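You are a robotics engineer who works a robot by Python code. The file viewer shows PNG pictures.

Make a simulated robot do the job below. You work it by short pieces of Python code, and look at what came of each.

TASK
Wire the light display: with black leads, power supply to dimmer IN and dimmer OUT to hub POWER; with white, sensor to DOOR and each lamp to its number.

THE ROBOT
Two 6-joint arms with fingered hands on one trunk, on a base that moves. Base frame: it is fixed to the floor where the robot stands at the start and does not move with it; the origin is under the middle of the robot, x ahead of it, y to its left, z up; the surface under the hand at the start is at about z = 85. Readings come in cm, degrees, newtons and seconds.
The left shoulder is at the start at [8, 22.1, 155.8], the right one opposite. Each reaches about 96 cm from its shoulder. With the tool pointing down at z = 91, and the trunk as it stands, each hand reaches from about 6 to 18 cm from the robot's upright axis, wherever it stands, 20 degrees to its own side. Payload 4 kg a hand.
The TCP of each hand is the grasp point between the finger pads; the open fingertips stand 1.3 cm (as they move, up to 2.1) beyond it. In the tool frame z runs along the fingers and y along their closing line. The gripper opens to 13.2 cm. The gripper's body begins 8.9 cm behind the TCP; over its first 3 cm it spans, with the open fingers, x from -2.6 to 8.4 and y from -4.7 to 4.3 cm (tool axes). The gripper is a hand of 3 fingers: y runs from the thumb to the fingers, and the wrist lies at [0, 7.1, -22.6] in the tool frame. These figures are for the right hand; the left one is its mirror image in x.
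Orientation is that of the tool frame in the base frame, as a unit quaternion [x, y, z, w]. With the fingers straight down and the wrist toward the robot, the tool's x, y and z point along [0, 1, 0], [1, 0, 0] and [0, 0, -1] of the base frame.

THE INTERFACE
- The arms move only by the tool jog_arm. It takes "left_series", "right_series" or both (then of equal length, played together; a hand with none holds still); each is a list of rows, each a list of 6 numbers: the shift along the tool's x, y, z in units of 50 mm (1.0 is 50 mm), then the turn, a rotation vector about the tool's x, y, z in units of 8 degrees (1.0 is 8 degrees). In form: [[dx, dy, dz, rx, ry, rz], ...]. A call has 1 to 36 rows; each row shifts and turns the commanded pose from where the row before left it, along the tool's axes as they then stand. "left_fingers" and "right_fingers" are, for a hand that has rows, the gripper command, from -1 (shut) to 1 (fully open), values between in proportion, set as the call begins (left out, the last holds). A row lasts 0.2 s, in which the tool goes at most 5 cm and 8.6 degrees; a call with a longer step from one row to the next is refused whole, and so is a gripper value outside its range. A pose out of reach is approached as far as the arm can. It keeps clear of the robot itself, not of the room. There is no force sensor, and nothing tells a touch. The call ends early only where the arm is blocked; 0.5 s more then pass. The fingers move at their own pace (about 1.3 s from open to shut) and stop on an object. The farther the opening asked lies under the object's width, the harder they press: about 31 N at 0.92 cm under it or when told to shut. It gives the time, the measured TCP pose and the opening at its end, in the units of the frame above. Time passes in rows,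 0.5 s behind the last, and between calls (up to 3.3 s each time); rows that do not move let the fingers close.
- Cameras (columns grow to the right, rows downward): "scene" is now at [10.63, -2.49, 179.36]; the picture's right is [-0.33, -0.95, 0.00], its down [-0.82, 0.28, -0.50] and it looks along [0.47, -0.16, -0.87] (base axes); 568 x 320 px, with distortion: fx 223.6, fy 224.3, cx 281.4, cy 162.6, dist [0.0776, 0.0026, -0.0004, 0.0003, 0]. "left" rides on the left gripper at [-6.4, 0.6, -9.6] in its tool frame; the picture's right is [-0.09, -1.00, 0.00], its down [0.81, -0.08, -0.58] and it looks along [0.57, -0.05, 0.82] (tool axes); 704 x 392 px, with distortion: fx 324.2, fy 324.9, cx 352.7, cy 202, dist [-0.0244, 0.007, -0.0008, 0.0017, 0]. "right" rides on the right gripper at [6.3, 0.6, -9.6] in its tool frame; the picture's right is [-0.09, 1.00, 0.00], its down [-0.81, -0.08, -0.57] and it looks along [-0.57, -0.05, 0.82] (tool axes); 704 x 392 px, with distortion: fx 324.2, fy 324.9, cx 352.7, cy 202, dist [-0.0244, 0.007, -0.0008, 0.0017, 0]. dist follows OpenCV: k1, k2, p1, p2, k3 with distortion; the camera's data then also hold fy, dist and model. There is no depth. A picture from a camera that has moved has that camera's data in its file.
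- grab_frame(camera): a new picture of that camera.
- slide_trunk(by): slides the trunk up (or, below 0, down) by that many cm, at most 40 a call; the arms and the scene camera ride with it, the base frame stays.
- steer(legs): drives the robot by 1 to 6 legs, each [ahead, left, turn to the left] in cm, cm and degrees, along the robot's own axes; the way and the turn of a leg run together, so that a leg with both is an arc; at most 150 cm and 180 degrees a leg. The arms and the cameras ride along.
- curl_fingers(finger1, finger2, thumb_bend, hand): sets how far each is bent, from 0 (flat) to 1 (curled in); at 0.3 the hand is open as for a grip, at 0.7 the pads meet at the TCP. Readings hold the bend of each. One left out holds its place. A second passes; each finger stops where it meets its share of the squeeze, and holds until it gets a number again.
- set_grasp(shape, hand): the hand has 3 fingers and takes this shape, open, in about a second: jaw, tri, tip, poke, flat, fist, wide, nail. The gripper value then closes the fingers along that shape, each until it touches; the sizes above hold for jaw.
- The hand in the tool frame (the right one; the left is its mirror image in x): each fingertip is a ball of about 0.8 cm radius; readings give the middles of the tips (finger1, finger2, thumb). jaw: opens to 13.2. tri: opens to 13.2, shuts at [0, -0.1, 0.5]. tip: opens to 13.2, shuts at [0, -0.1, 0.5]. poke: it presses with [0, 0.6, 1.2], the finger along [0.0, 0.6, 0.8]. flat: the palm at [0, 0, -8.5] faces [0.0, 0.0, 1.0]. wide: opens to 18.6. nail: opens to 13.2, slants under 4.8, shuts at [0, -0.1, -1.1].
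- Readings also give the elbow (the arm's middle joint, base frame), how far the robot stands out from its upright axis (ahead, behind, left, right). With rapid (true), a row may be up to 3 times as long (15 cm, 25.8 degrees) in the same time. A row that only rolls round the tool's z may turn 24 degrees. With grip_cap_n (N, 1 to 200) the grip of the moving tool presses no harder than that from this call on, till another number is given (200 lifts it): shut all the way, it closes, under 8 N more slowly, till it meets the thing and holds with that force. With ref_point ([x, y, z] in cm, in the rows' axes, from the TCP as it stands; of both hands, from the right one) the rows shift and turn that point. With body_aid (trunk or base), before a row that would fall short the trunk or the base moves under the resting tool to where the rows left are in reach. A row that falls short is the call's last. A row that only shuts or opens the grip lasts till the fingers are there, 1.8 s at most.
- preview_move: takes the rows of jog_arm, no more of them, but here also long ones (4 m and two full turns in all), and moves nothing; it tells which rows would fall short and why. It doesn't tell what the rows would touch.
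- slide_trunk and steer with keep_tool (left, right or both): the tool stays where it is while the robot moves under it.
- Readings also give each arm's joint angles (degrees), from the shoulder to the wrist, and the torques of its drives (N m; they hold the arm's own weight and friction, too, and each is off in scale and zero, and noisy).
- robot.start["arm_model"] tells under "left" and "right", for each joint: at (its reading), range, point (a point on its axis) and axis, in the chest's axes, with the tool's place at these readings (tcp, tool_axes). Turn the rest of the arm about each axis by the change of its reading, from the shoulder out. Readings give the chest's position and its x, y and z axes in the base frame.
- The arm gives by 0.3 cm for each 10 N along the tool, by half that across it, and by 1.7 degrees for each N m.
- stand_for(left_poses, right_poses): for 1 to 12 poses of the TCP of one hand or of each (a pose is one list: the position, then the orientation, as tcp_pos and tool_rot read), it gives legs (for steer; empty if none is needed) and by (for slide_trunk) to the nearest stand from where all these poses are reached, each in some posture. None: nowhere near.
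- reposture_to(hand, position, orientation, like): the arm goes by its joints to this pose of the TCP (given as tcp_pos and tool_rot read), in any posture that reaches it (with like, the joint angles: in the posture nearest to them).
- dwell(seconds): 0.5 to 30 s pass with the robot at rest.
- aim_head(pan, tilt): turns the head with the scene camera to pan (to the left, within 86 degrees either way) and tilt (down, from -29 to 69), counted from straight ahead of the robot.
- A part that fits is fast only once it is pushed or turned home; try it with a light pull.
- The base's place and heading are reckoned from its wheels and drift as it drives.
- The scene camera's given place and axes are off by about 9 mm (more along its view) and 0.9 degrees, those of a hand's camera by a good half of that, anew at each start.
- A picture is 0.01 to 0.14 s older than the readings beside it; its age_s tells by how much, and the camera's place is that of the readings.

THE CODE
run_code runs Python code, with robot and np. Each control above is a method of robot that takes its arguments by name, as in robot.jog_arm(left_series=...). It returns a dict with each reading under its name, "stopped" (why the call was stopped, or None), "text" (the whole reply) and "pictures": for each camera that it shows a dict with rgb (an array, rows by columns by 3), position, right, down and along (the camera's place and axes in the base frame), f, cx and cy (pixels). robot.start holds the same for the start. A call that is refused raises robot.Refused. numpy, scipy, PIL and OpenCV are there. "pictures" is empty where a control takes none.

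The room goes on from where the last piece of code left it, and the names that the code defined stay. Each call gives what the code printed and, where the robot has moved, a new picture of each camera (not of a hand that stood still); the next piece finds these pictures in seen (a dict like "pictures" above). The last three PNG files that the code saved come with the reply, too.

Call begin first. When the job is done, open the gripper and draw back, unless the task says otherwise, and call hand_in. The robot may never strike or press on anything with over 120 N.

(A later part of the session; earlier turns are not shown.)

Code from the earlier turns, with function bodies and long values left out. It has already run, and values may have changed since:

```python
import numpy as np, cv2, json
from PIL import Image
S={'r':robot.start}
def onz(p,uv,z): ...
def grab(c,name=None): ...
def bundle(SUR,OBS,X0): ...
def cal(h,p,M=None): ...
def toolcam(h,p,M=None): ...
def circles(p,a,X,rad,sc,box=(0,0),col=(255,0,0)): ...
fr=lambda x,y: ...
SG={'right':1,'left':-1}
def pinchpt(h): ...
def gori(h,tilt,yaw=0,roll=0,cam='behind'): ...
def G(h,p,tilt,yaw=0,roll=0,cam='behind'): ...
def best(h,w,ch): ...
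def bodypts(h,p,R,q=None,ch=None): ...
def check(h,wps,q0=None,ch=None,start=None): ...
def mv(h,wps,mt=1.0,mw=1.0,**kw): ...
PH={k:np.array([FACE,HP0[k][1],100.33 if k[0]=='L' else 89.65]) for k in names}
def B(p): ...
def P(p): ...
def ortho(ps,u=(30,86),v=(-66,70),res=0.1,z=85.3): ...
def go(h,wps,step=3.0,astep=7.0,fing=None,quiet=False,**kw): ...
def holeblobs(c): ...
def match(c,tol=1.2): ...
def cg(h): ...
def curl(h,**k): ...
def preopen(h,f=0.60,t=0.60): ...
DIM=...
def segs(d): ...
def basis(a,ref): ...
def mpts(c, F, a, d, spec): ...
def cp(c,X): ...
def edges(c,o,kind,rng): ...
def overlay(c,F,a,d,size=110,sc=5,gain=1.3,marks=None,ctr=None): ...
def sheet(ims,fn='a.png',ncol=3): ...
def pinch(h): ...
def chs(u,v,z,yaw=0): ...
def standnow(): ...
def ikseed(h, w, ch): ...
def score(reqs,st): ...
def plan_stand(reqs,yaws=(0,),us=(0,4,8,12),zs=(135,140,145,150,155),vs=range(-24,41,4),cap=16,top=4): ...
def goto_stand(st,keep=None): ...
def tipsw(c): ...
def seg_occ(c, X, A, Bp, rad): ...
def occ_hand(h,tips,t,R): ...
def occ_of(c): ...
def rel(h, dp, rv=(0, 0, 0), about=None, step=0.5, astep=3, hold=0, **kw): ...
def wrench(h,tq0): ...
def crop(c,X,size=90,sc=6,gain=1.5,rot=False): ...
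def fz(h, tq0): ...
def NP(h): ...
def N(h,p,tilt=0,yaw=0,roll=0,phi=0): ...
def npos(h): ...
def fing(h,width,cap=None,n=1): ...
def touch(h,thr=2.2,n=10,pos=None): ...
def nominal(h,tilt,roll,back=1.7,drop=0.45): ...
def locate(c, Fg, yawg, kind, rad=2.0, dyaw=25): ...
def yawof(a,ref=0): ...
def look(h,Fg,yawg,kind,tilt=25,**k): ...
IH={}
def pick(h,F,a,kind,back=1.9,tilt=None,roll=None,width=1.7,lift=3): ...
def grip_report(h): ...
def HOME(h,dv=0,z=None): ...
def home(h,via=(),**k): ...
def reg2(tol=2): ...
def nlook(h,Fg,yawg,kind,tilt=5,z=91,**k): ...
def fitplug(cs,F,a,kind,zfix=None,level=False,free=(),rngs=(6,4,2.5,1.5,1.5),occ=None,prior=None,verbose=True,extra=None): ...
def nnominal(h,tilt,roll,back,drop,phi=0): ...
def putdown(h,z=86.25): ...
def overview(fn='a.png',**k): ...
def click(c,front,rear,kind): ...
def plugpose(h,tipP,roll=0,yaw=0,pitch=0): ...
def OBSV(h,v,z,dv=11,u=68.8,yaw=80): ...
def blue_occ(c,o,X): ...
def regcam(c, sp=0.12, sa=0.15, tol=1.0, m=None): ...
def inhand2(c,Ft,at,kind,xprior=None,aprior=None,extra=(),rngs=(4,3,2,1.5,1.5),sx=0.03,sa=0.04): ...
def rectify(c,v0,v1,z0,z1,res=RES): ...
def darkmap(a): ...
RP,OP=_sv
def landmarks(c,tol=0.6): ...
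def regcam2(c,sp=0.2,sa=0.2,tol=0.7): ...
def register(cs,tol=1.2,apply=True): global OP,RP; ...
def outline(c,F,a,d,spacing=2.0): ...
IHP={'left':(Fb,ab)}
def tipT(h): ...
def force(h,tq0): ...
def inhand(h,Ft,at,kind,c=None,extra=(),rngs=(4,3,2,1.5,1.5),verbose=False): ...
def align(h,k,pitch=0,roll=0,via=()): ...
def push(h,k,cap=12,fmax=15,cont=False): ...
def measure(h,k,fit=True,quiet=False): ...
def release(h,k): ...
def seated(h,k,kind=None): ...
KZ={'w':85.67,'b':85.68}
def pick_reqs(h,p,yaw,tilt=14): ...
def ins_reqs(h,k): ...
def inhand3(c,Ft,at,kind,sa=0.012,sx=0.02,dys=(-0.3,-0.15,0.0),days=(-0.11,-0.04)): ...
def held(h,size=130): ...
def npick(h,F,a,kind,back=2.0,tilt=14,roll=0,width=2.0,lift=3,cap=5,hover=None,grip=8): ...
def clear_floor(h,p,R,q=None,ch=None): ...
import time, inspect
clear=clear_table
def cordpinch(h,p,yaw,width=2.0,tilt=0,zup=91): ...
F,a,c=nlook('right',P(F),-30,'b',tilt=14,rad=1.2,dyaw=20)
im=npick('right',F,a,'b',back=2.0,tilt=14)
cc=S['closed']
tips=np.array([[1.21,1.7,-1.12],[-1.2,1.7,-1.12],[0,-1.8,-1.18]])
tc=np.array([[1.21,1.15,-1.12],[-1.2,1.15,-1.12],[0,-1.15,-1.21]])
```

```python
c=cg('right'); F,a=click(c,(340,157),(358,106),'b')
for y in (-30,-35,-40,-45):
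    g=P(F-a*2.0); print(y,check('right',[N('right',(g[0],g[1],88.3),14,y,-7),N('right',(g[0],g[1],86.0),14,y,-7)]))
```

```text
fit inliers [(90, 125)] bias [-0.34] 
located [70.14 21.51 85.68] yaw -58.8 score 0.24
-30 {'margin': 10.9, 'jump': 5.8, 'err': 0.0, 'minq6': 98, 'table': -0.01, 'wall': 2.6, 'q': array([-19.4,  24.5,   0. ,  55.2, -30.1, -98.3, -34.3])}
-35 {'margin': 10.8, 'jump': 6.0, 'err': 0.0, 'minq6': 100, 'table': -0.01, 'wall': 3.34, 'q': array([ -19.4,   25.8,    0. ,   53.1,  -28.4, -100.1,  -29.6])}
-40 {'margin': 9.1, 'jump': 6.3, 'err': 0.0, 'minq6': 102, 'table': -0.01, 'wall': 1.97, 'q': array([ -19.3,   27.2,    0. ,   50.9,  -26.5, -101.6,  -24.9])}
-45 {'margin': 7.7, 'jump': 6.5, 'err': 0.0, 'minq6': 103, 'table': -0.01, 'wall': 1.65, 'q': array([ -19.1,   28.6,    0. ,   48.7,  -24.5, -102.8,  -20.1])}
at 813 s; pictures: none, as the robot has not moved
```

```python
def npick(h,F,a,kind,back=2.0,tilt=14,roll=-7,width=1.9,lift=3,cap=5,hover=None,grip=8,dyaw=0,thr=2.2):
    yaw=yawof(a,60*SG[h])+dyaw; g=P(F-a*back)
    mv(h,[N(h,(g[0],g[1],88.3),tilt,yaw,roll)],mt=0,fing=-1+width/6.6,quiet=True,mw=0.3,grip_cap_n=30)
    c=cg(h); F2,a2,_=fitplug([c],F,a,kind,level=True,zfix=KZ[kind],occ=blue_occ,rngs=(6,4,3,2,1.5),verbose=False)
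    if S['fit'][0][0]>40 and np.linalg.norm(F2-F)<1.0: F=F+(F2-F)*(0.6 if np.linalg.norm(F2-F)<0.3 else 1); a=a2; g=P(F-a*back)
    else: print('near fit poor',S['fit'],(F2-F)@RP)
    e=g-P(c['t']+c['R']@NP(h)); rel(h,(e[0],e[1],86.5+0.016*tilt-npos(h)[2]+(hover or 0)),step=0.7)
    c=cg(h); e=g-P(c['t']+c['R']@NP(h))
    if np.hypot(e[0],e[1])>0.12: rel(h,(e[0]*0.7,e[1]*0.7,0))
    tq0=touch(h,pos=npos,thr=thr); S['pre']=cg(h)
    fing(h,0,cap=cap); c=cg(h); S['closed']=c
    Fp,ap_=c['R'].T@(F-c['t']),c['R'].T@a
    Ft0,at0,_,_=inhand3(c,Fp,ap_,kind); print('pre',Fp,'closed',Ft0,at0,S['fit'],'z %.2f'%P(c['t']+c['R']@NP(h))[2],S['r'][h+'_fingertips'])
    rel(h,(0,0,lift),step=0.8); fing(h,0,cap=grip); c=cg(h)
    Ft,at,Fw,aw=inhand3(c,Ft0,at0,kind); IH[h]=(Ft,at,kind); IHP[h]=(Ft,at); print('lifted',Ft,at,S['fit'],S['r'][h+'_fingertips'])
    return overlay(c,Fw,aw,DIM[kind],size=130,sc=480/130,gain=1.7 if kind=='b' else 1.2,ctr=(352,205))
def raw(c,size=130,gain=1.6,ctr=(352,205)):
    x,y=ctr; s=size//2
    return Image.fromarray(np.clip(c['rgb'][y-s:y+s,x-s:x+s].astype(float)*gain,0,255).astype(np.uint8)).resize((480,480),Image.LANCZOS)
print(check('right',[N('right',(g[0],g[1],88.3),14,-55,-7),N('right',(g[0],g[1],86.0),14,-55,-7)]))
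```

```text
{'margin': 5.5, 'jump': 7.2, 'err': 0.0, 'minq6': 105, 'table': -0.01, 'wall': 0.95, 'q': array([ -18.7,   31.4,    0. ,   43.8,  -20. , -104.5,  -10.5])}
at 813 s; pictures: none, as the robot has not moved
```

```python
def raw(c,size=130,gain=1.6,ctr=(352,205)):
    x,y=ctr; s=size//2
    return np.array(Image.fromarray(np.clip(c['rgb'][y-s:y+s,x-s:x+s].astype(float)*gain,0,255).astype(np.uint8)).resize((480,480),Image.LANCZOS))
im=npick('right',F,a,'b',back=1.9,tilt=14,dyaw=5); sheet([raw(S['pre']),raw(S['closed']),im],'a.png',3)
```

```text
touch 5 [69.15 23.28 86.2 ] 2.3
pre [-1.72 -0.35 -0.27] closed [-1.71 -0.19 -0.17] [-0.97 -0.07  0.23] [(26, 101)] z 86.12 [[1.15, 1.02, -1.12], [-1.19, 1.04, -1.08], [0.05, -1.2, -1.31]]
lifted [-1.73 -0.19 -0.2 ] [-0.97 -0.07  0.23] [(44, 103)] [[1.15, 1.02, -1.12], [-1.16, 1.0, -1.14], [-0.07, -1.09, -1.36]]
at 821 s; pictures: scene, right, a.png
```

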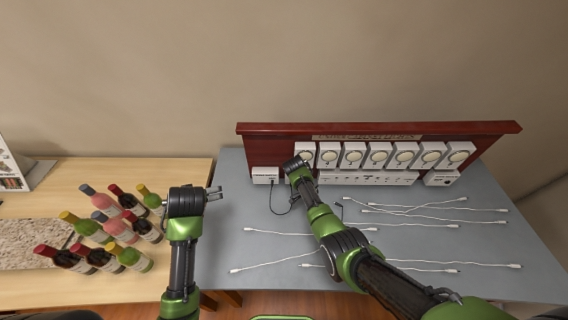

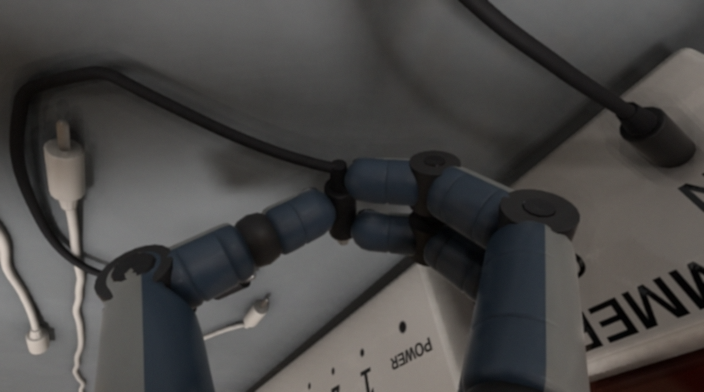

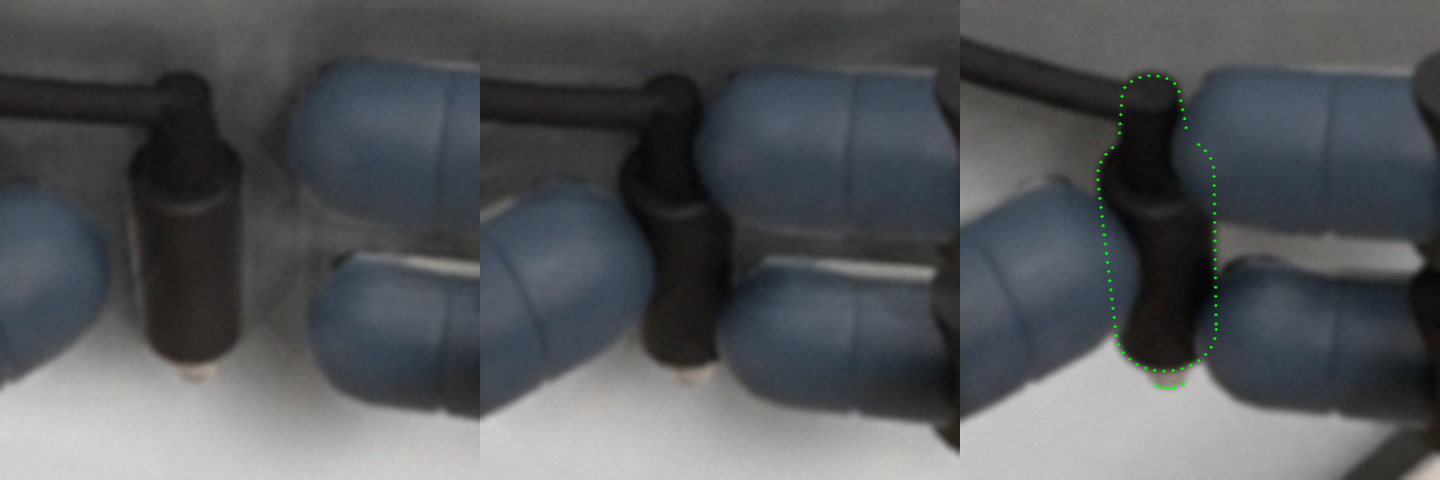

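```python
h='right'
via=[plugpose(h,[71,23.5,90.3],-4,-20,2)]
print(check(h,via+[plugpose(h,PH['DO']+[-5,0,1.0],0,0,2),plugpose(h,PH['DO']+[-2.2,0,0],0,0,2),plugpose(h,PH['DO']+[0.9,0,0],0,0,2)]))
mv(h,via+[plugpose(h,PH['DO']+[-5,0,1.0],0,0,2)],step=1.2,astep=4,mw=0.5)
sheet([held(h)],'a.png',1)
```

```text
{'margin': 5.0, 'jump': 9.6, 'err': 0.0, 'minq6': 83, 'table': 3.33, 'wall': -0.13, 'q': array([-20.2,  31.1,   0. ,  50.1, -43. , -82.7, -61.8])}
right pinch at [70.09 24.67 89.35] err [-0.14 -0.08 -0.02] ang 0.3 q [-23, 18, 0, 72, -43, -91, -66]
held [-1.73 -0.21 -0.18] [-0.97 -0.08  0.24] [(45, 101)] tips [[1.15, 1.02, -1.12], [-1.16, 1.0, -1.14], [-0.07, -1.09, -1.36]]
at 825 s; pictures: scene, right, a.png
```

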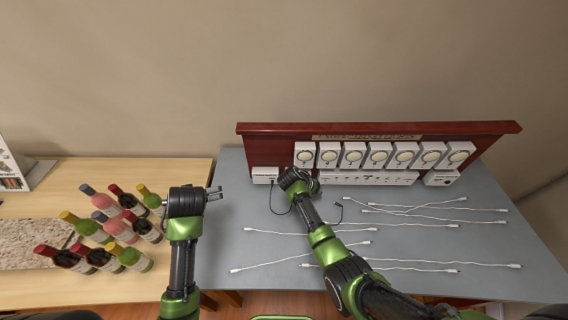

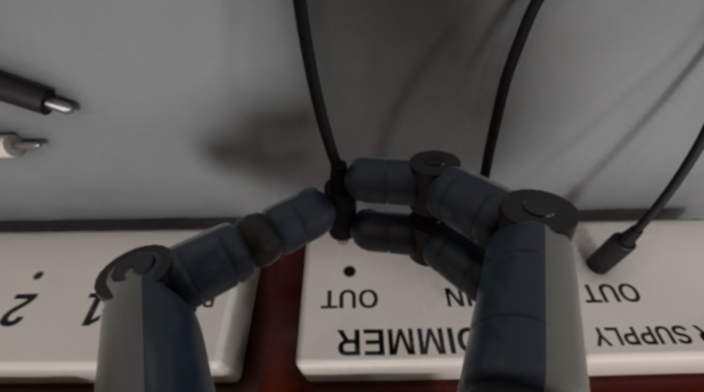

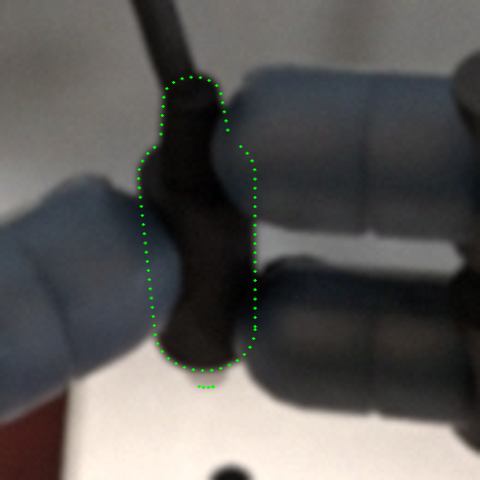

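```python
ims=align(h,'DO',pitch=2); sheet(ims,'a.png',2)
```

```text
tip-hole [-2.23  0.05  0.03] yaw -0.2 pitch 1.5 tipT [-2.63 -0.28  0.06] [(37, 99)] lm 15 rms 0.13
tip-hole [-0.9  -0.01  0.12] yaw 0.0 pitch 3.6 tipT [-2.65 -0.28  0.  ] [(45, 104)] lm 12 rms 0.16
tip-hole [-0.36 -0.   -0.04] yaw 0.2 pitch 3.7 tipT [-2.65 -0.27 -0.01] [(50, 106)] lm 9 rms 0.10
at 828 s; pictures: scene, right, a.png
```

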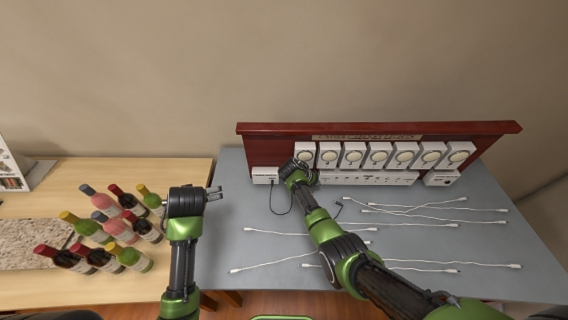

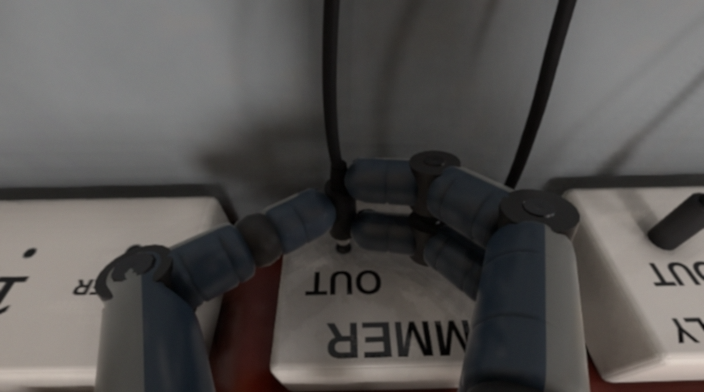

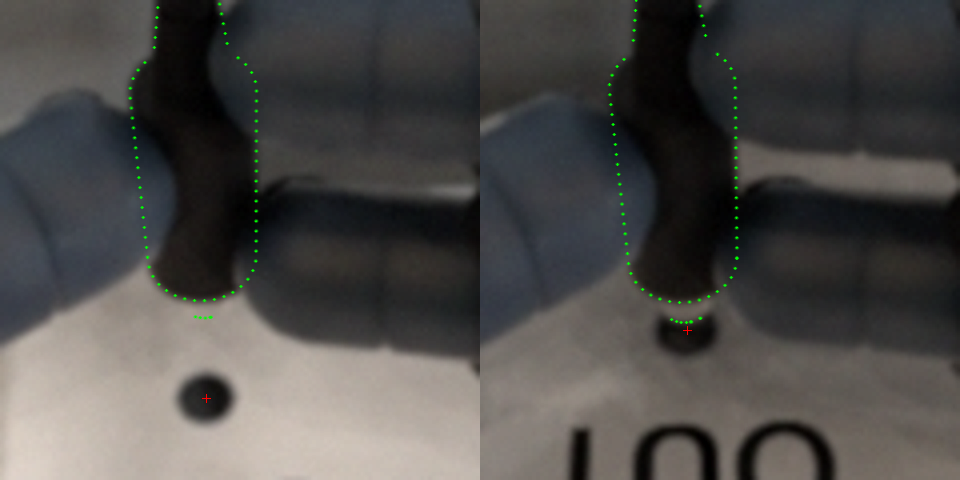

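```python
ok,ims=push(h,'DO'); sheet(ims[-4:],'a.png',4)
```

```text
e [-0.18 -0.07  0.03] depth -0.14 F [0. 0. 0.] slip 0.06 [(49, 108)] lm 9
e [ 0.02 -0.    0.01] depth 0.03 F [-0.7 -0.6 -0.8] slip 0.08 [(48, 109)] lm 9
e [ 0.19 -0.01 -0.05] depth 0.14 F [-3.2  0.8 -1. ] slip 0.03 [(46, 105)] lm 9
e [ 0.34 -0.03 -0.15] depth 0.17 F [-5.9  1.2 -1.2] slip 0.06 [(42, 99)] lm 10
e [ 0.46 -0.03 -0.1 ] depth 0.34 F [-9.7  1.  -1.1] slip 0.08 [(39, 105)] lm 10
e [ 0.51 -0.03 -0.11] depth 0.39 F [-12.8   1.5   0.1] slip 0.05 [(37, 108)] lm 9
e [ 0.62 -0.03 -0.17] depth 0.43 F [-15.7   1.7   0.1] slip 0.05 [(37, 107)] lm 8
NOT HOME
at 833 s; pictures: scene, right, a.png
```

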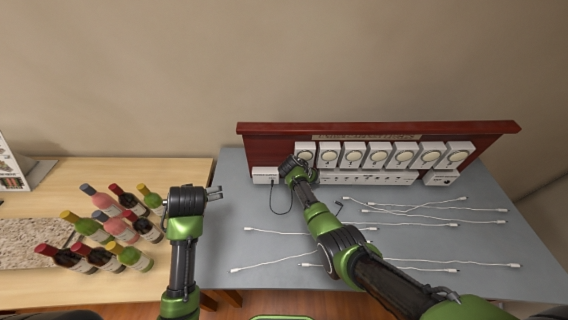

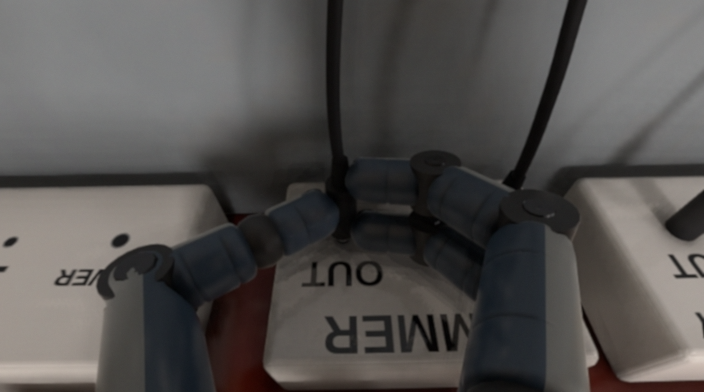

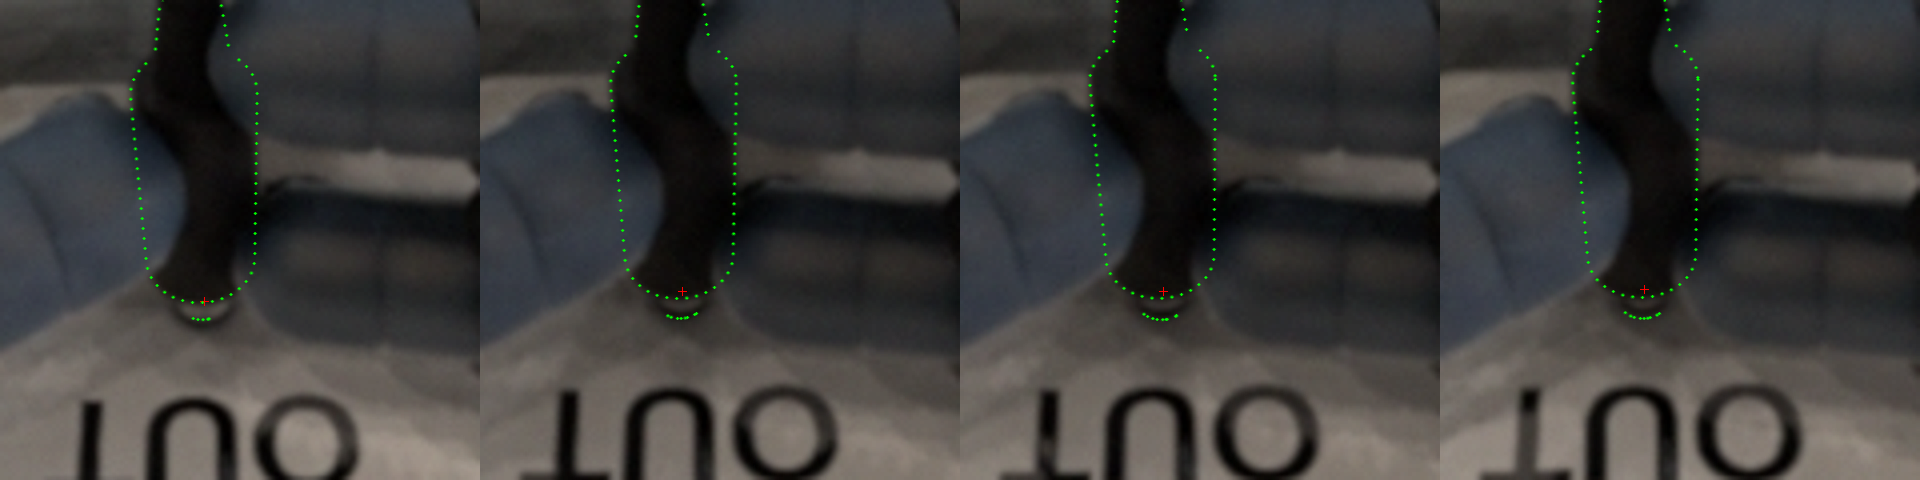

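```python
e,ax,im,c,ih=measure(h,'DO'); print(ih, clear(h,c['t'],c['R']), S['r']['right_fingertips'])
X,r_=bodypts(h,c['t'],c['R']); print(np.c_[P(X),r_].round(2))
Image.fromarray(np.clip(c['rgb'].astype(float)*1.8,0,255).astype(np.uint8)).resize((1408,784),Image.LANCZOS).save('a.png')
p=grab('scene'); Image.fromarray(p['rgb'][120:220,250:350]).resize((900,900),Image.LANCZOS).save('b.png')
```

```text
tip-hole [ 0.62 -0.03 -0.17] yaw -0.6 pitch 4.2 tipT [-2.64 -0.29  0.04] [(36, 108)] lm 8 rms 0.18
(array([-1.72, -0.21, -0.16]), array([-0.98, -0.09,  0.2 ])) (np.float64(3.7080119989642384), np.float64(0.2230052784585581)) [[1.22, 1.17, -1.1], [-1.16, 1.0, -1.14], [-0.07, -1.03, -1.33]]
[[ 64.41  26.36  98.21   0.  ]
 [ 64.69  22.77  98.23   0.  ]
 [ 66.4   26.51  96.7    0.  ]
 [ 66.67  22.92  96.72   0.  ]
 [ 77.65  27.48 100.14   0.  ]
 [ 78.03  22.5  100.17   0.  ]
 [ 76.8   27.43 103.12   0.  ]
 [ 77.18  22.45 103.15   0.  ]
 [ 69.57  31.54 110.48   6.  ]
 [ 71.39  27.13 105.31   4.  ]
 [ 73.29  24.64  99.37   3.5 ]
 [ 75.78  19.77  91.99   1.4 ]
 [ 73.87  29.65  91.61   1.3 ]
 [ 74.75  25.87  89.51   0.8 ]
 [ 77.03  25.88  90.2    0.8 ]
 [ 76.09  23.77  90.1    0.8 ]]
at 833 s; pictures: a.png, b.png
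```

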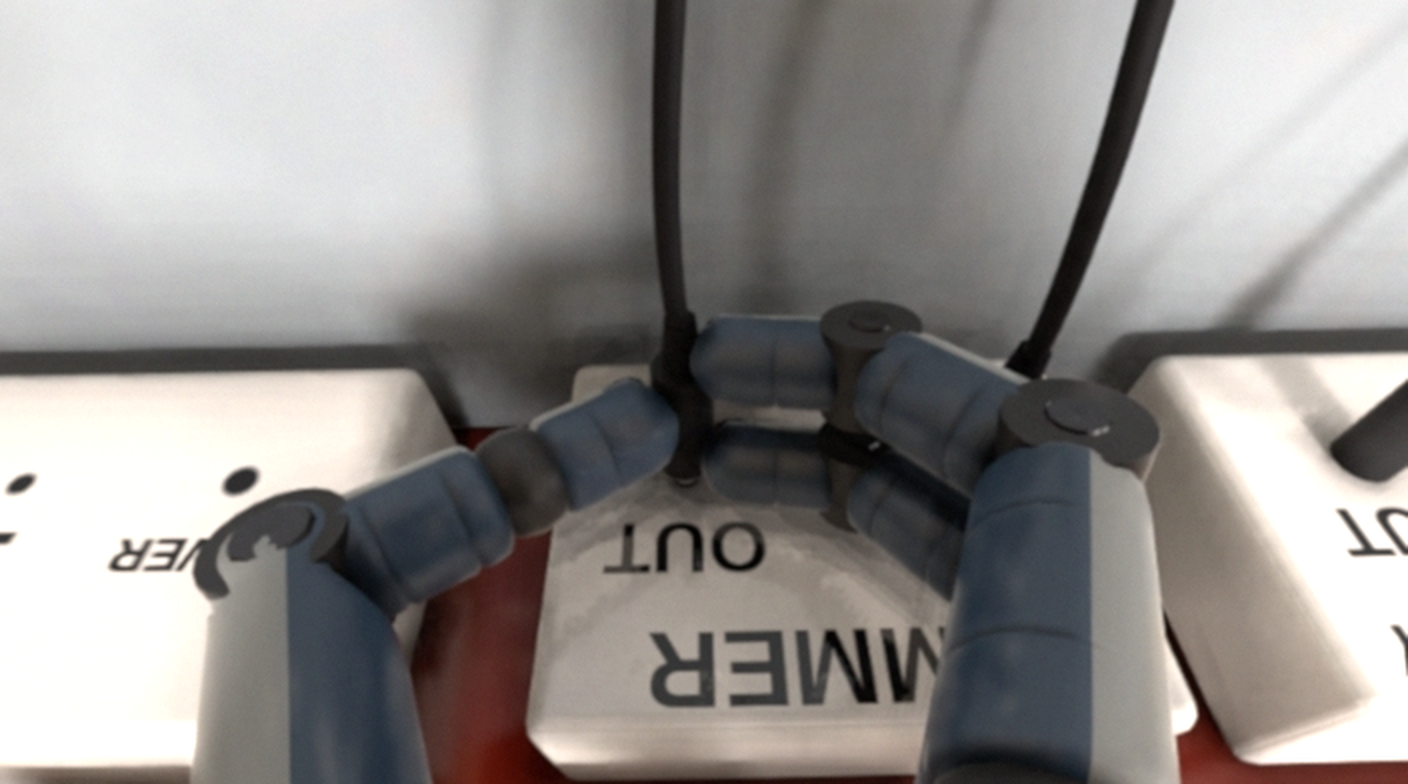

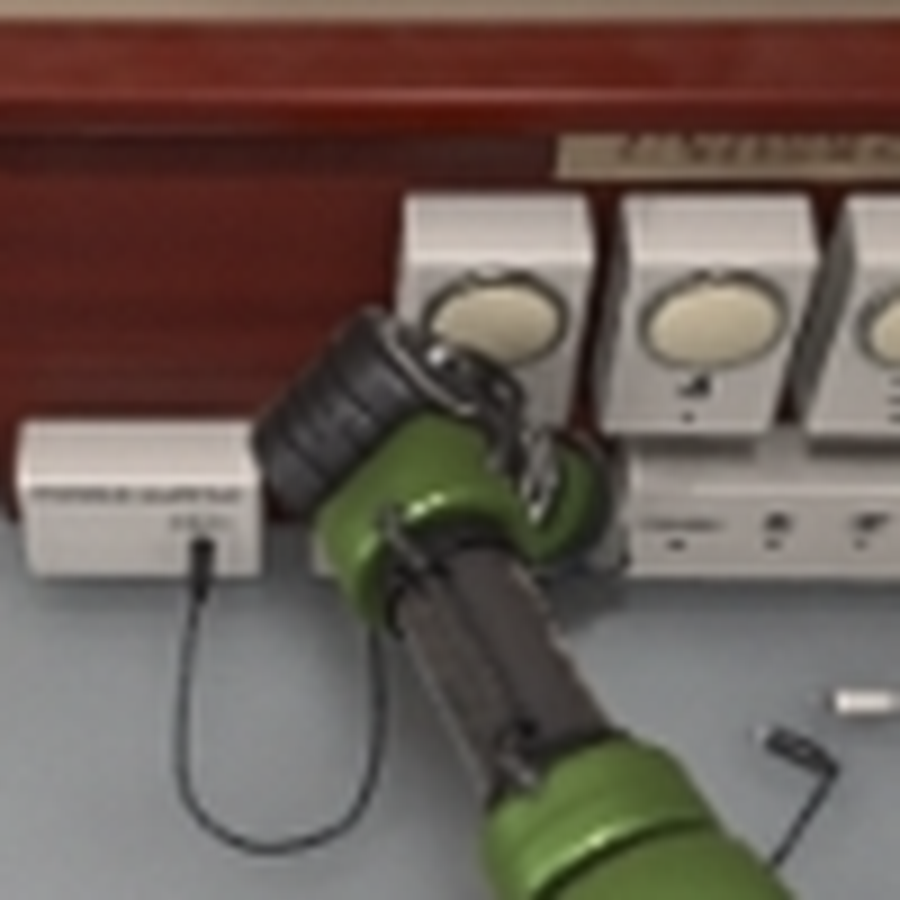

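```python
def st(h,k,tag=''):
    e,ax,im,c,ih=measure(h,k,quiet=True); f_=force(h,S['tq0']); S['e']=e; S['f']=f_; S['c']=c
    tl=np.degrees(np.arcsin((c['R'][:,2]@RP)[0]))
    print(tag,'e',e,'dep %.2f'%(e[0]+e[2]*1.15),'F',f_.round(1),'yaw %.1f pitch %.1f tilt %.1f'%(np.degrees(np.arctan2(ax[1],ax[0])),np.degrees(np.arcsin(ax[2])),tl),'Ft',ih[0],S['fit']); return im
ims=[]
for d in [(0,0,0.12),(0,0,0.1),(0,0.1,0),(0,-0.2,0)]:
    rel(h,d); ims.append(st(h,'DO',str(d)))
sheet(ims,'a.png',4)
```

```text
(0, 0, 0.12) e [ 0.66 -0.03 -0.17] dep 0.47 F [-15.2   1.3  -0.2] yaw -0.8 pitch 4.0 tilt 15.9 Ft [-1.72 -0.2  -0.15] [(35, 105)]
(0, 0, 0.1) e [ 1.03 -0.03 -0.09] dep 0.93 F [-6.7 -0.6 -1.7] yaw -0.0 pitch 3.2 tilt 16.1 Ft [-1.7  -0.17 -0.06] [(38, 104)]
(0, 0.1, 0) e [ 1.03 -0.04 -0.09] dep 0.92 F [-5.  -1.5 -2.9] yaw -0.9 pitch 2.6 tilt 16.0 Ft [-1.69 -0.22 -0.01] [(36, 102)]
(0, -0.2, 0) e [ 1.03 -0.04 -0.09] dep 0.93 F [-7.8  0.4 -0.9] yaw -0.8 pitch 2.6 tilt 16.0 Ft [-1.69 -0.22 -0.01] [(37, 102)]
at 835 s; pictures: scene, right, a.png
```

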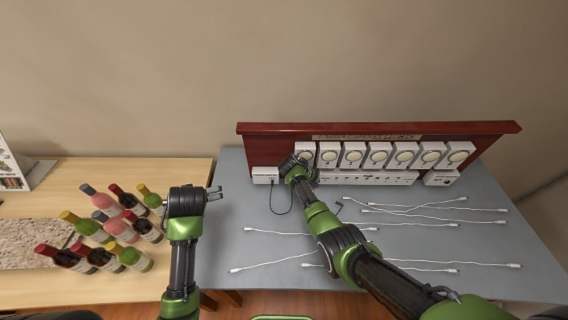

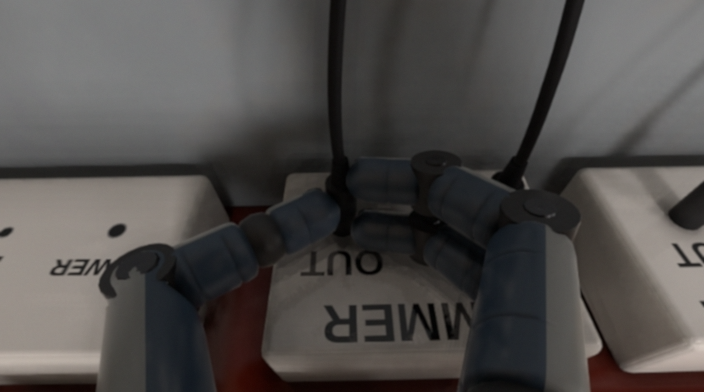

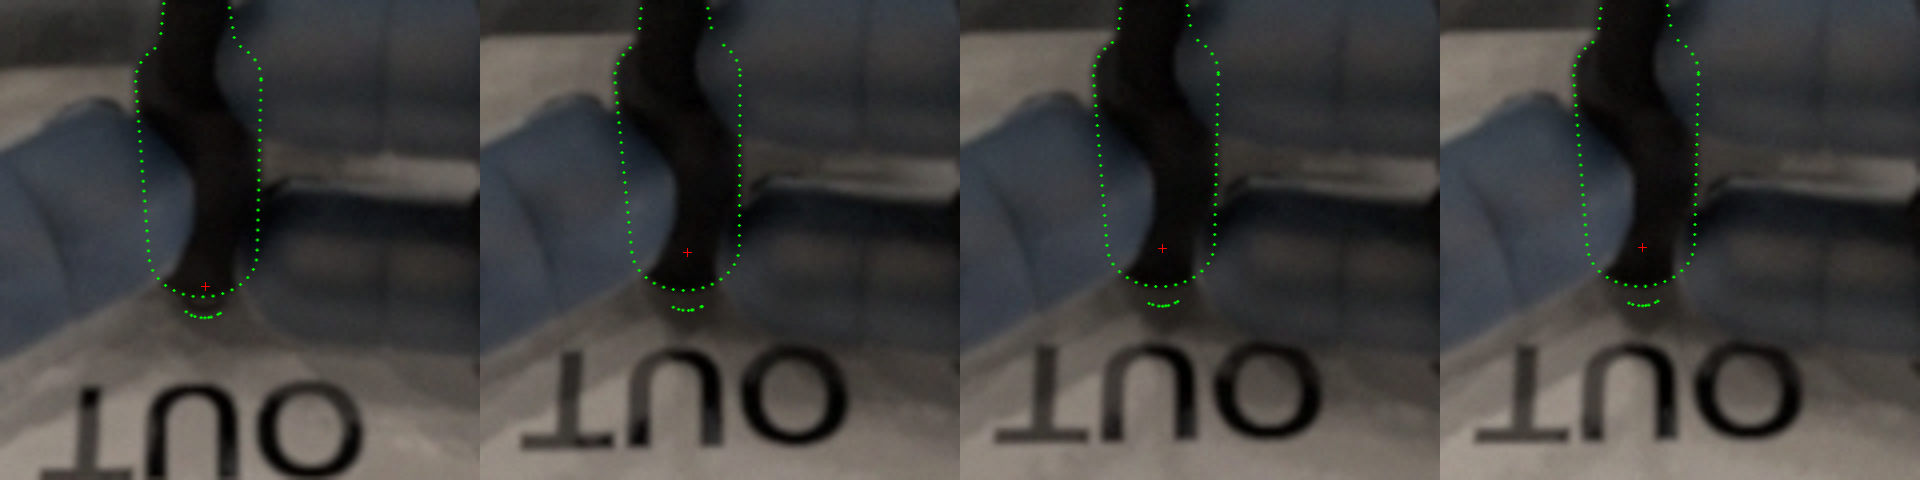

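```python
rel(h,(0.25,0.07,0)); st(h,'DO','final')
im=release(h,'DO'); sheet([im],'a.png',1)
```

```text
final e [ 1.05 -0.05 -0.1 ] dep 0.94 F [-11.5   1.8   0. ] yaw -1.0 pitch 2.9 tilt 16.0 Ft [-1.69 -0.24 -0.01] [(38, 102)]
seated DO front-face [-0.08 -0.01 -0.  ] axis [1.   0.   0.01] [(54, 62)] lm 16
at 840 s; pictures: scene, right, a.png
```

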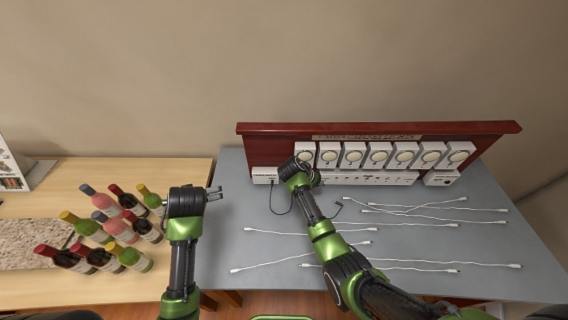

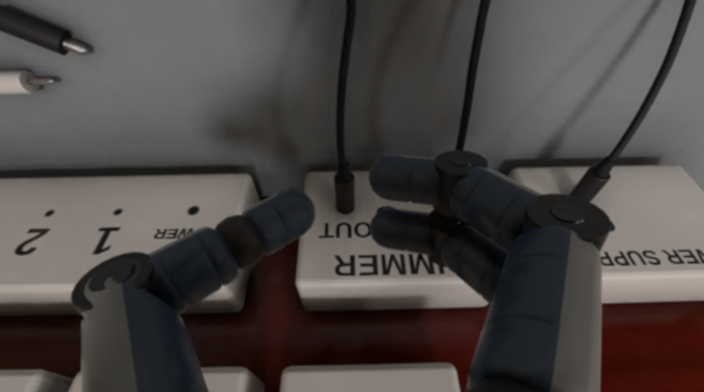

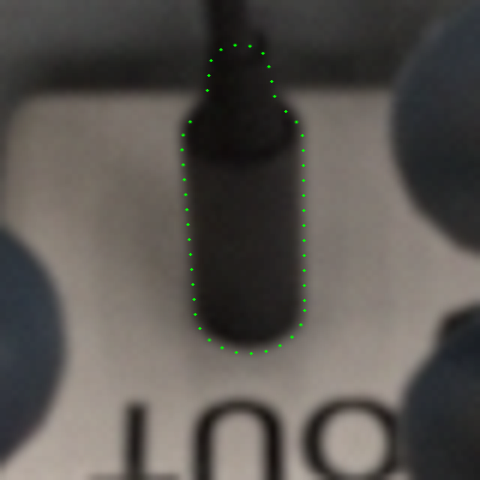

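```python
def push(h,k,cap=12,fmax=16,cont=False,n=22):
    fing(h,0,cap=cap); pl=DIM[IH[h][2]]['pl']; e=S['e']; t0=tipT(h); ims=[]; ok=False; up=0; f_=S['f'] if cont else np.zeros(3); dep=e[0]+e[2]*1.15
    if not cont: S['tq0']=None
    for i in range(n):
        g=0.6*(e[0]<-0.1); dz=-e[2]*g; du=0.25
        if dep>0.1 and f_[0]<-5.5 and dep<pl-0.17 and up<0.3: dz=0.08; up+=dz
        if f_[0]<-12.5 and dz>0: du=0.0
        rel(h,(du,-e[1]*g,dz),about=tipT(h),step=0.3)
        if S['tq0'] is None: S['tq0']=np.array(S['r'][h+'_joint torques'])
        e,ax,im,c,ih=measure(h,k,quiet=True); ims.append(im); f_=force(h,S['tq0']); slip=np.linalg.norm(ih[0]+ih[1]*pl-t0)
        dep=e[0]+e[2]*1.15   # depth if the pin is in the hole
        print('e',e,'depth %.2f'%dep,'F',f_.round(1),'slip %.2f'%slip,'pitch %.1f'%np.degrees(np.arcsin(ax[2])),S['fit'],'lm',len(c['m']),'up %.2f'%up); S['e']=e; S['c']=c
        if dep>pl-0.17 and f_[0]<-10.5: ok=True; break
        if f_[0]<-fmax or slip>0.45 or (dep<0.15 and f_[0]<-6): break
    S['f']=f_; print('HOME' if ok else 'NOT HOME'); return ok,ims
c=cg(h); F=onz(c,(66,43),85.68)[0]; Rr=onz(c,(5,20),85.68)[0]; print(P(F),yawof(F-Rr))
F,a,c=nlook(h,P(F),yawof(F-Rr),'b',tilt=10,rad=1.5,dyaw=20)
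sheet([overlay(c,F,a,DIM['b'],size=100,sc=5,gain=1.7)],'a.png',1)
```

```text
[69.52 11.18 85.68] 62.06021028653262
fit inliers [(71, 101)] bias [-0.26] 
located [69.69 11.15 85.68] yaw 60.5 score 0.23
at 843 s; pictures: scene, right, a.png
```

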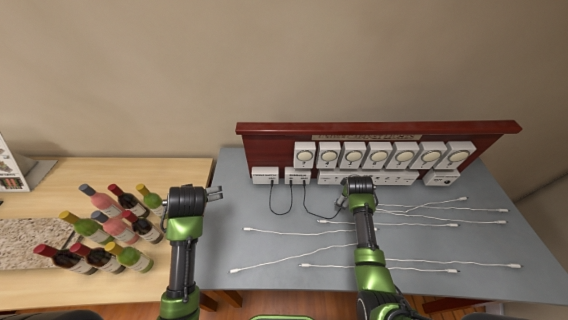

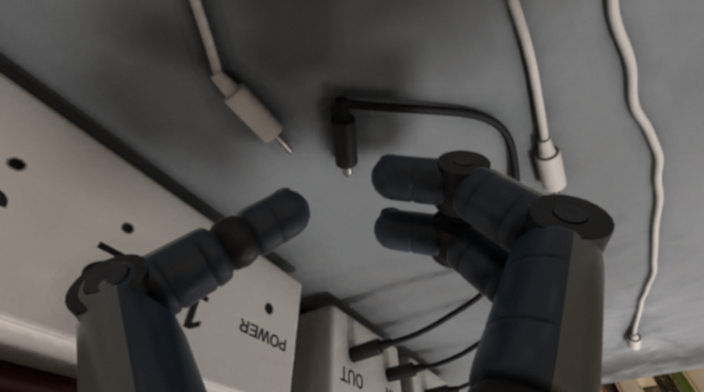

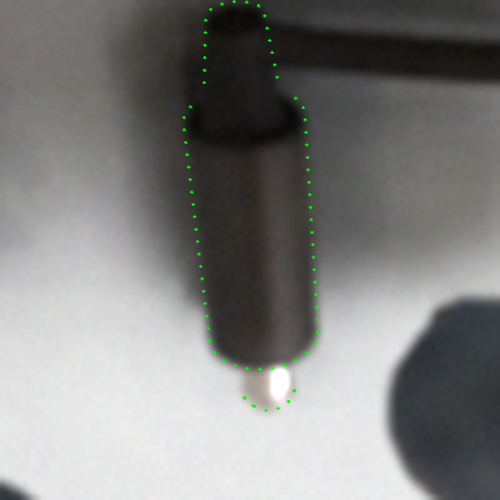

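```python
im=npick('right',F,a,'b',back=1.25,tilt=2,roll=0,dyaw=-8,width=2.0,lift=2); sheet([raw(S['pre']),raw(S['closed']),im],'a.png',3)
```

```text
touch 4 [69.17 10.03 86.  ] 4.0
pre [-1.11  0.21 -0.81] closed [-1.14 -0.11 -0.79] [-1.    0.02  0.05] [(42, 133)] z 85.95 [[1.17, 1.03, -1.14], [-1.19, 1.08, -1.1], [0.0, -1.27, -1.26]]
lifted [-1.17 -0.11 -0.71] [-1.    0.01  0.06] [(61, 132)] [[1.17, 1.03, -1.14], [-1.19, 1.08, -1.1], [0.0, -1.27, -1.26]]
at 851 s; pictures: scene, right, a.png
```

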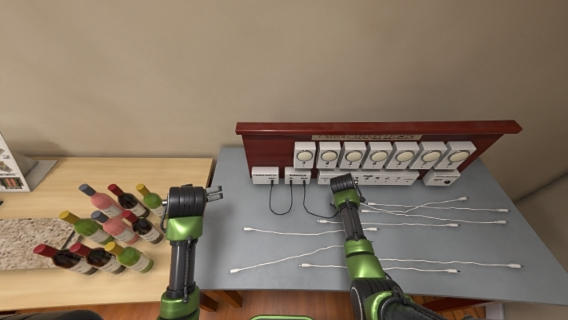

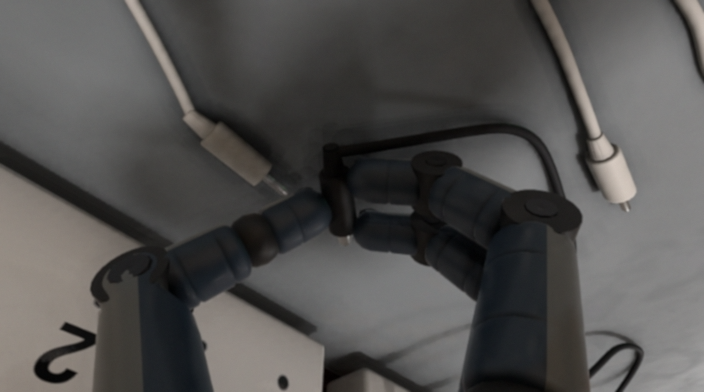

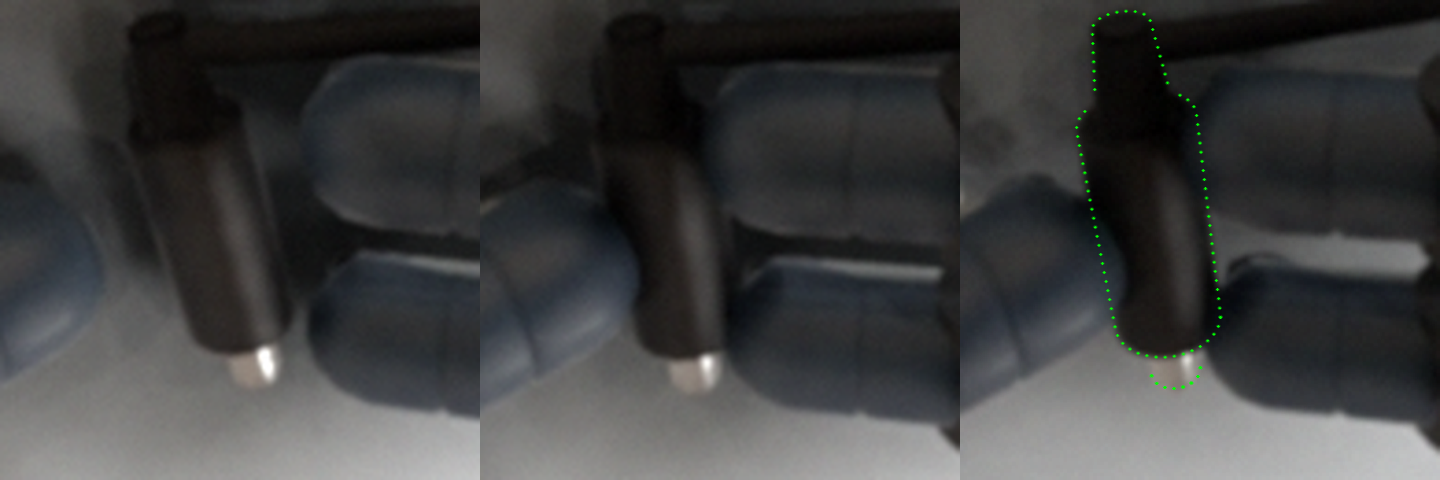

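```python
mv(h,[N(h,(70.5,13.5,87.8),3,0)],step=1.0,astep=4,mw=0.5)
putdown(h,z=86.15)
c=cg(h); F,a=locate(c,(71.7,13.3),0,'b',rad=2.5,dyaw=40)
sheet([overlay(c,F,a,DIM['b'],size=100,sc=5,gain=1.7)],'a.png',1)
```

```text
right pinch at [69.99 13.65 86.3 ] err [0.   0.15 0.1 ] ang 0.4 q [-10, 23, 0, 61, -40, -89, -77]
fit inliers [(20, 111)] bias [-0.12] 
located [69.39 10.56 85.68] yaw -26.0 score 0.14
at 858 s; pictures: scene, right, a.png
```

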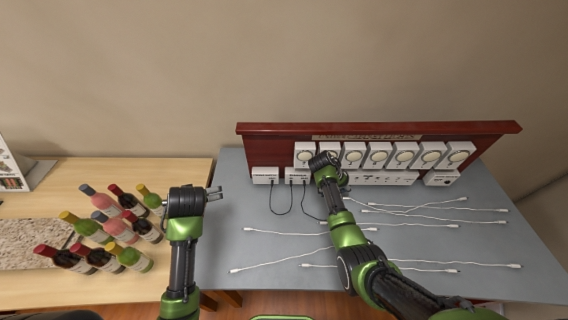

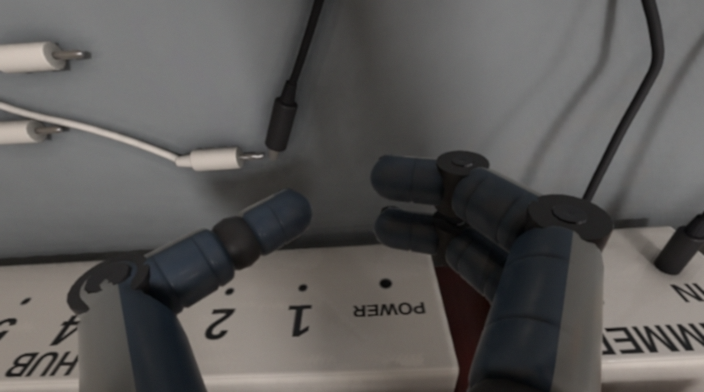

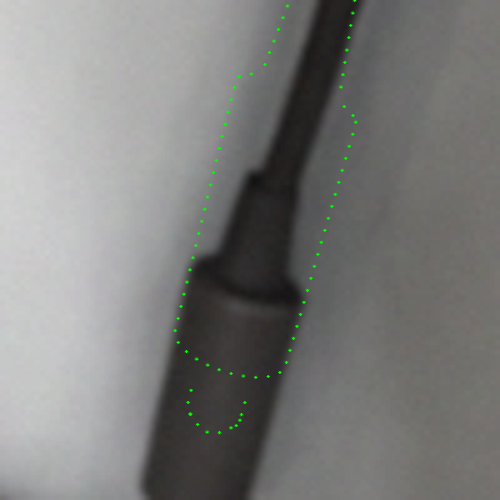

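```python
F,a=click(c,(276,144),(287,103),'b')
F,a,c=nlook(h,P(F),yawof(a,0),'b',tilt=14,rad=0.8,dyaw=10)
im=npick('right',F,a,'b',back=2.05,tilt=14); sheet([raw(S['pre']),raw(S['closed']),im],'a.png',3)
```

```text
fit inliers [(77, 101)] bias [-0.22] 
located [71.03  9.79 85.68] yaw -25.4 score 0.25
fit inliers [(77, 97)] bias [-0.29] 
located [70.95  9.83 85.68] yaw -25.4 score 0.23
touch 4 [69.06 10.74 86.14] 4.8
pre [-1.95 -0.18 -0.21] closed [-1.94 -0.01 -0.1 ] [-0.97 -0.    0.24] [(30, 99)] z 86.10 [[1.25, 1.06, -1.1], [-1.18, 1.11, -0.96], [-0.02, -1.12, -1.24]]
lifted [-1.94 -0.09 -0.01] [-0.97 -0.03  0.26] [(32, 94)] [[1.25, 1.06, -1.1], [-1.18, 1.11, -0.96], [-0.06, -0.96, -1.33]]
at 869 s; pictures: scene, right, a.png
```

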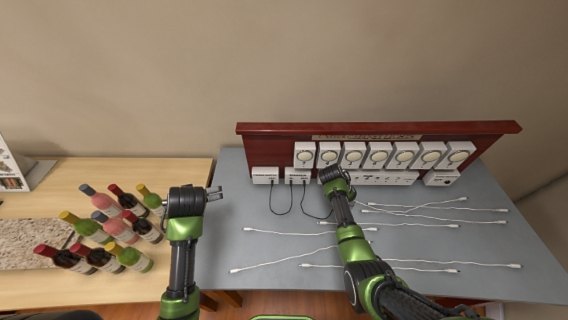

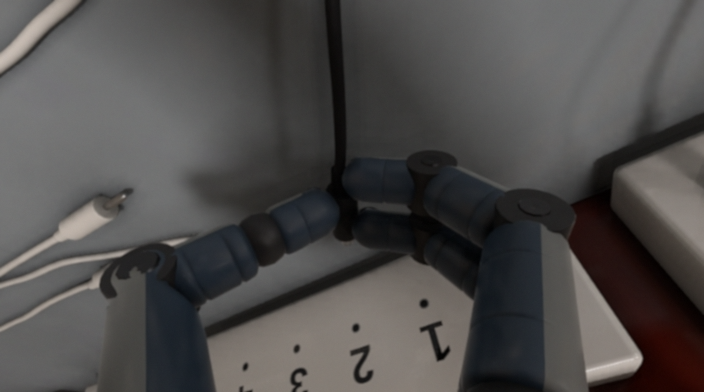

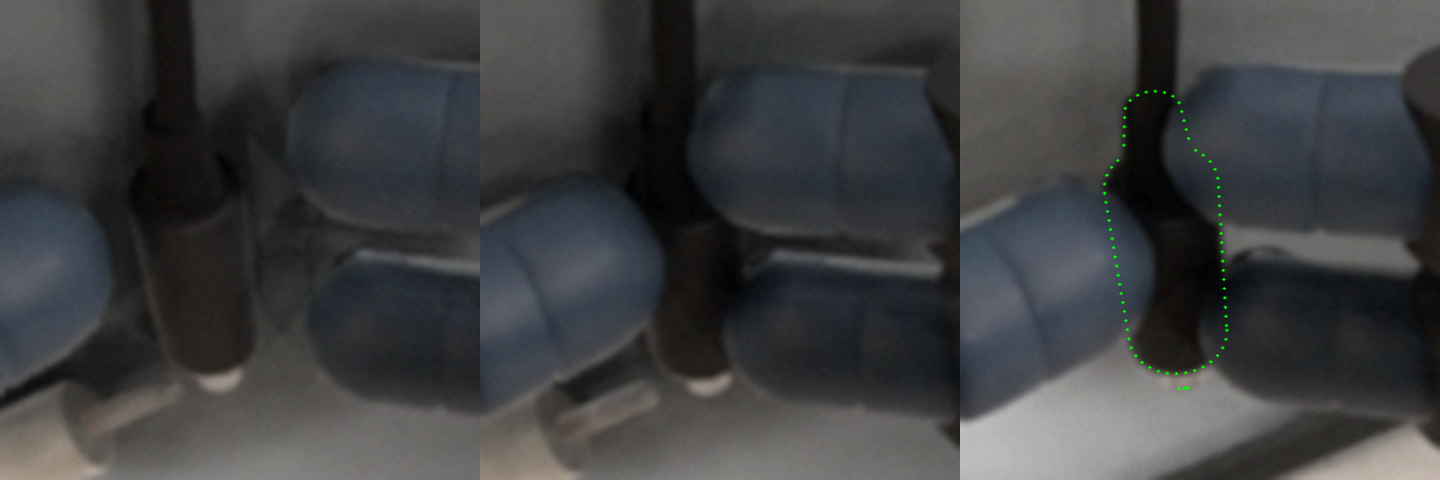

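```python
ims=align(h,'HP',pitch=1); sheet(ims,'a.png',2)
```

```text
tip-hole [-2.33 -0.22  0.3 ] yaw -1.2 pitch 5.3 tipT [-2.9  -0.21  0.02] [(14, 108)] lm 11 rms 0.14
tip-hole [-0.94  0.03  0.01] yaw -1.1 pitch -1.8 tipT [-2.88 -0.23  0.06] [(6, 101)] lm 9 rms 0.21
tip-hole [-0.42 -0.04  0.14] yaw -2.2 pitch -0.4 tipT [-2.91 -0.25 -0.05] [(7, 106)] lm 8 rms 0.09
tip-hole [-0.43  0.28  0.28] yaw 3.8 pitch 1.5 tipT [-2.97  0.07 -0.25] [(11, 104)] lm 8 rms 0.08
tip-hole [-0.46  0.28  0.07] yaw 6.5 pitch -0.8 tipT [-2.95  0.21 -0.34] [(13, 106)] lm 9 rms 0.34
tip-hole [-0.43  0.13  0.1 ] yaw 8.5 pitch -0.5 tipT [-2.97  0.25 -0.36] [(24, 106)] lm 8 rms 0.08
at 877 s; pictures: scene, right, a.png
```

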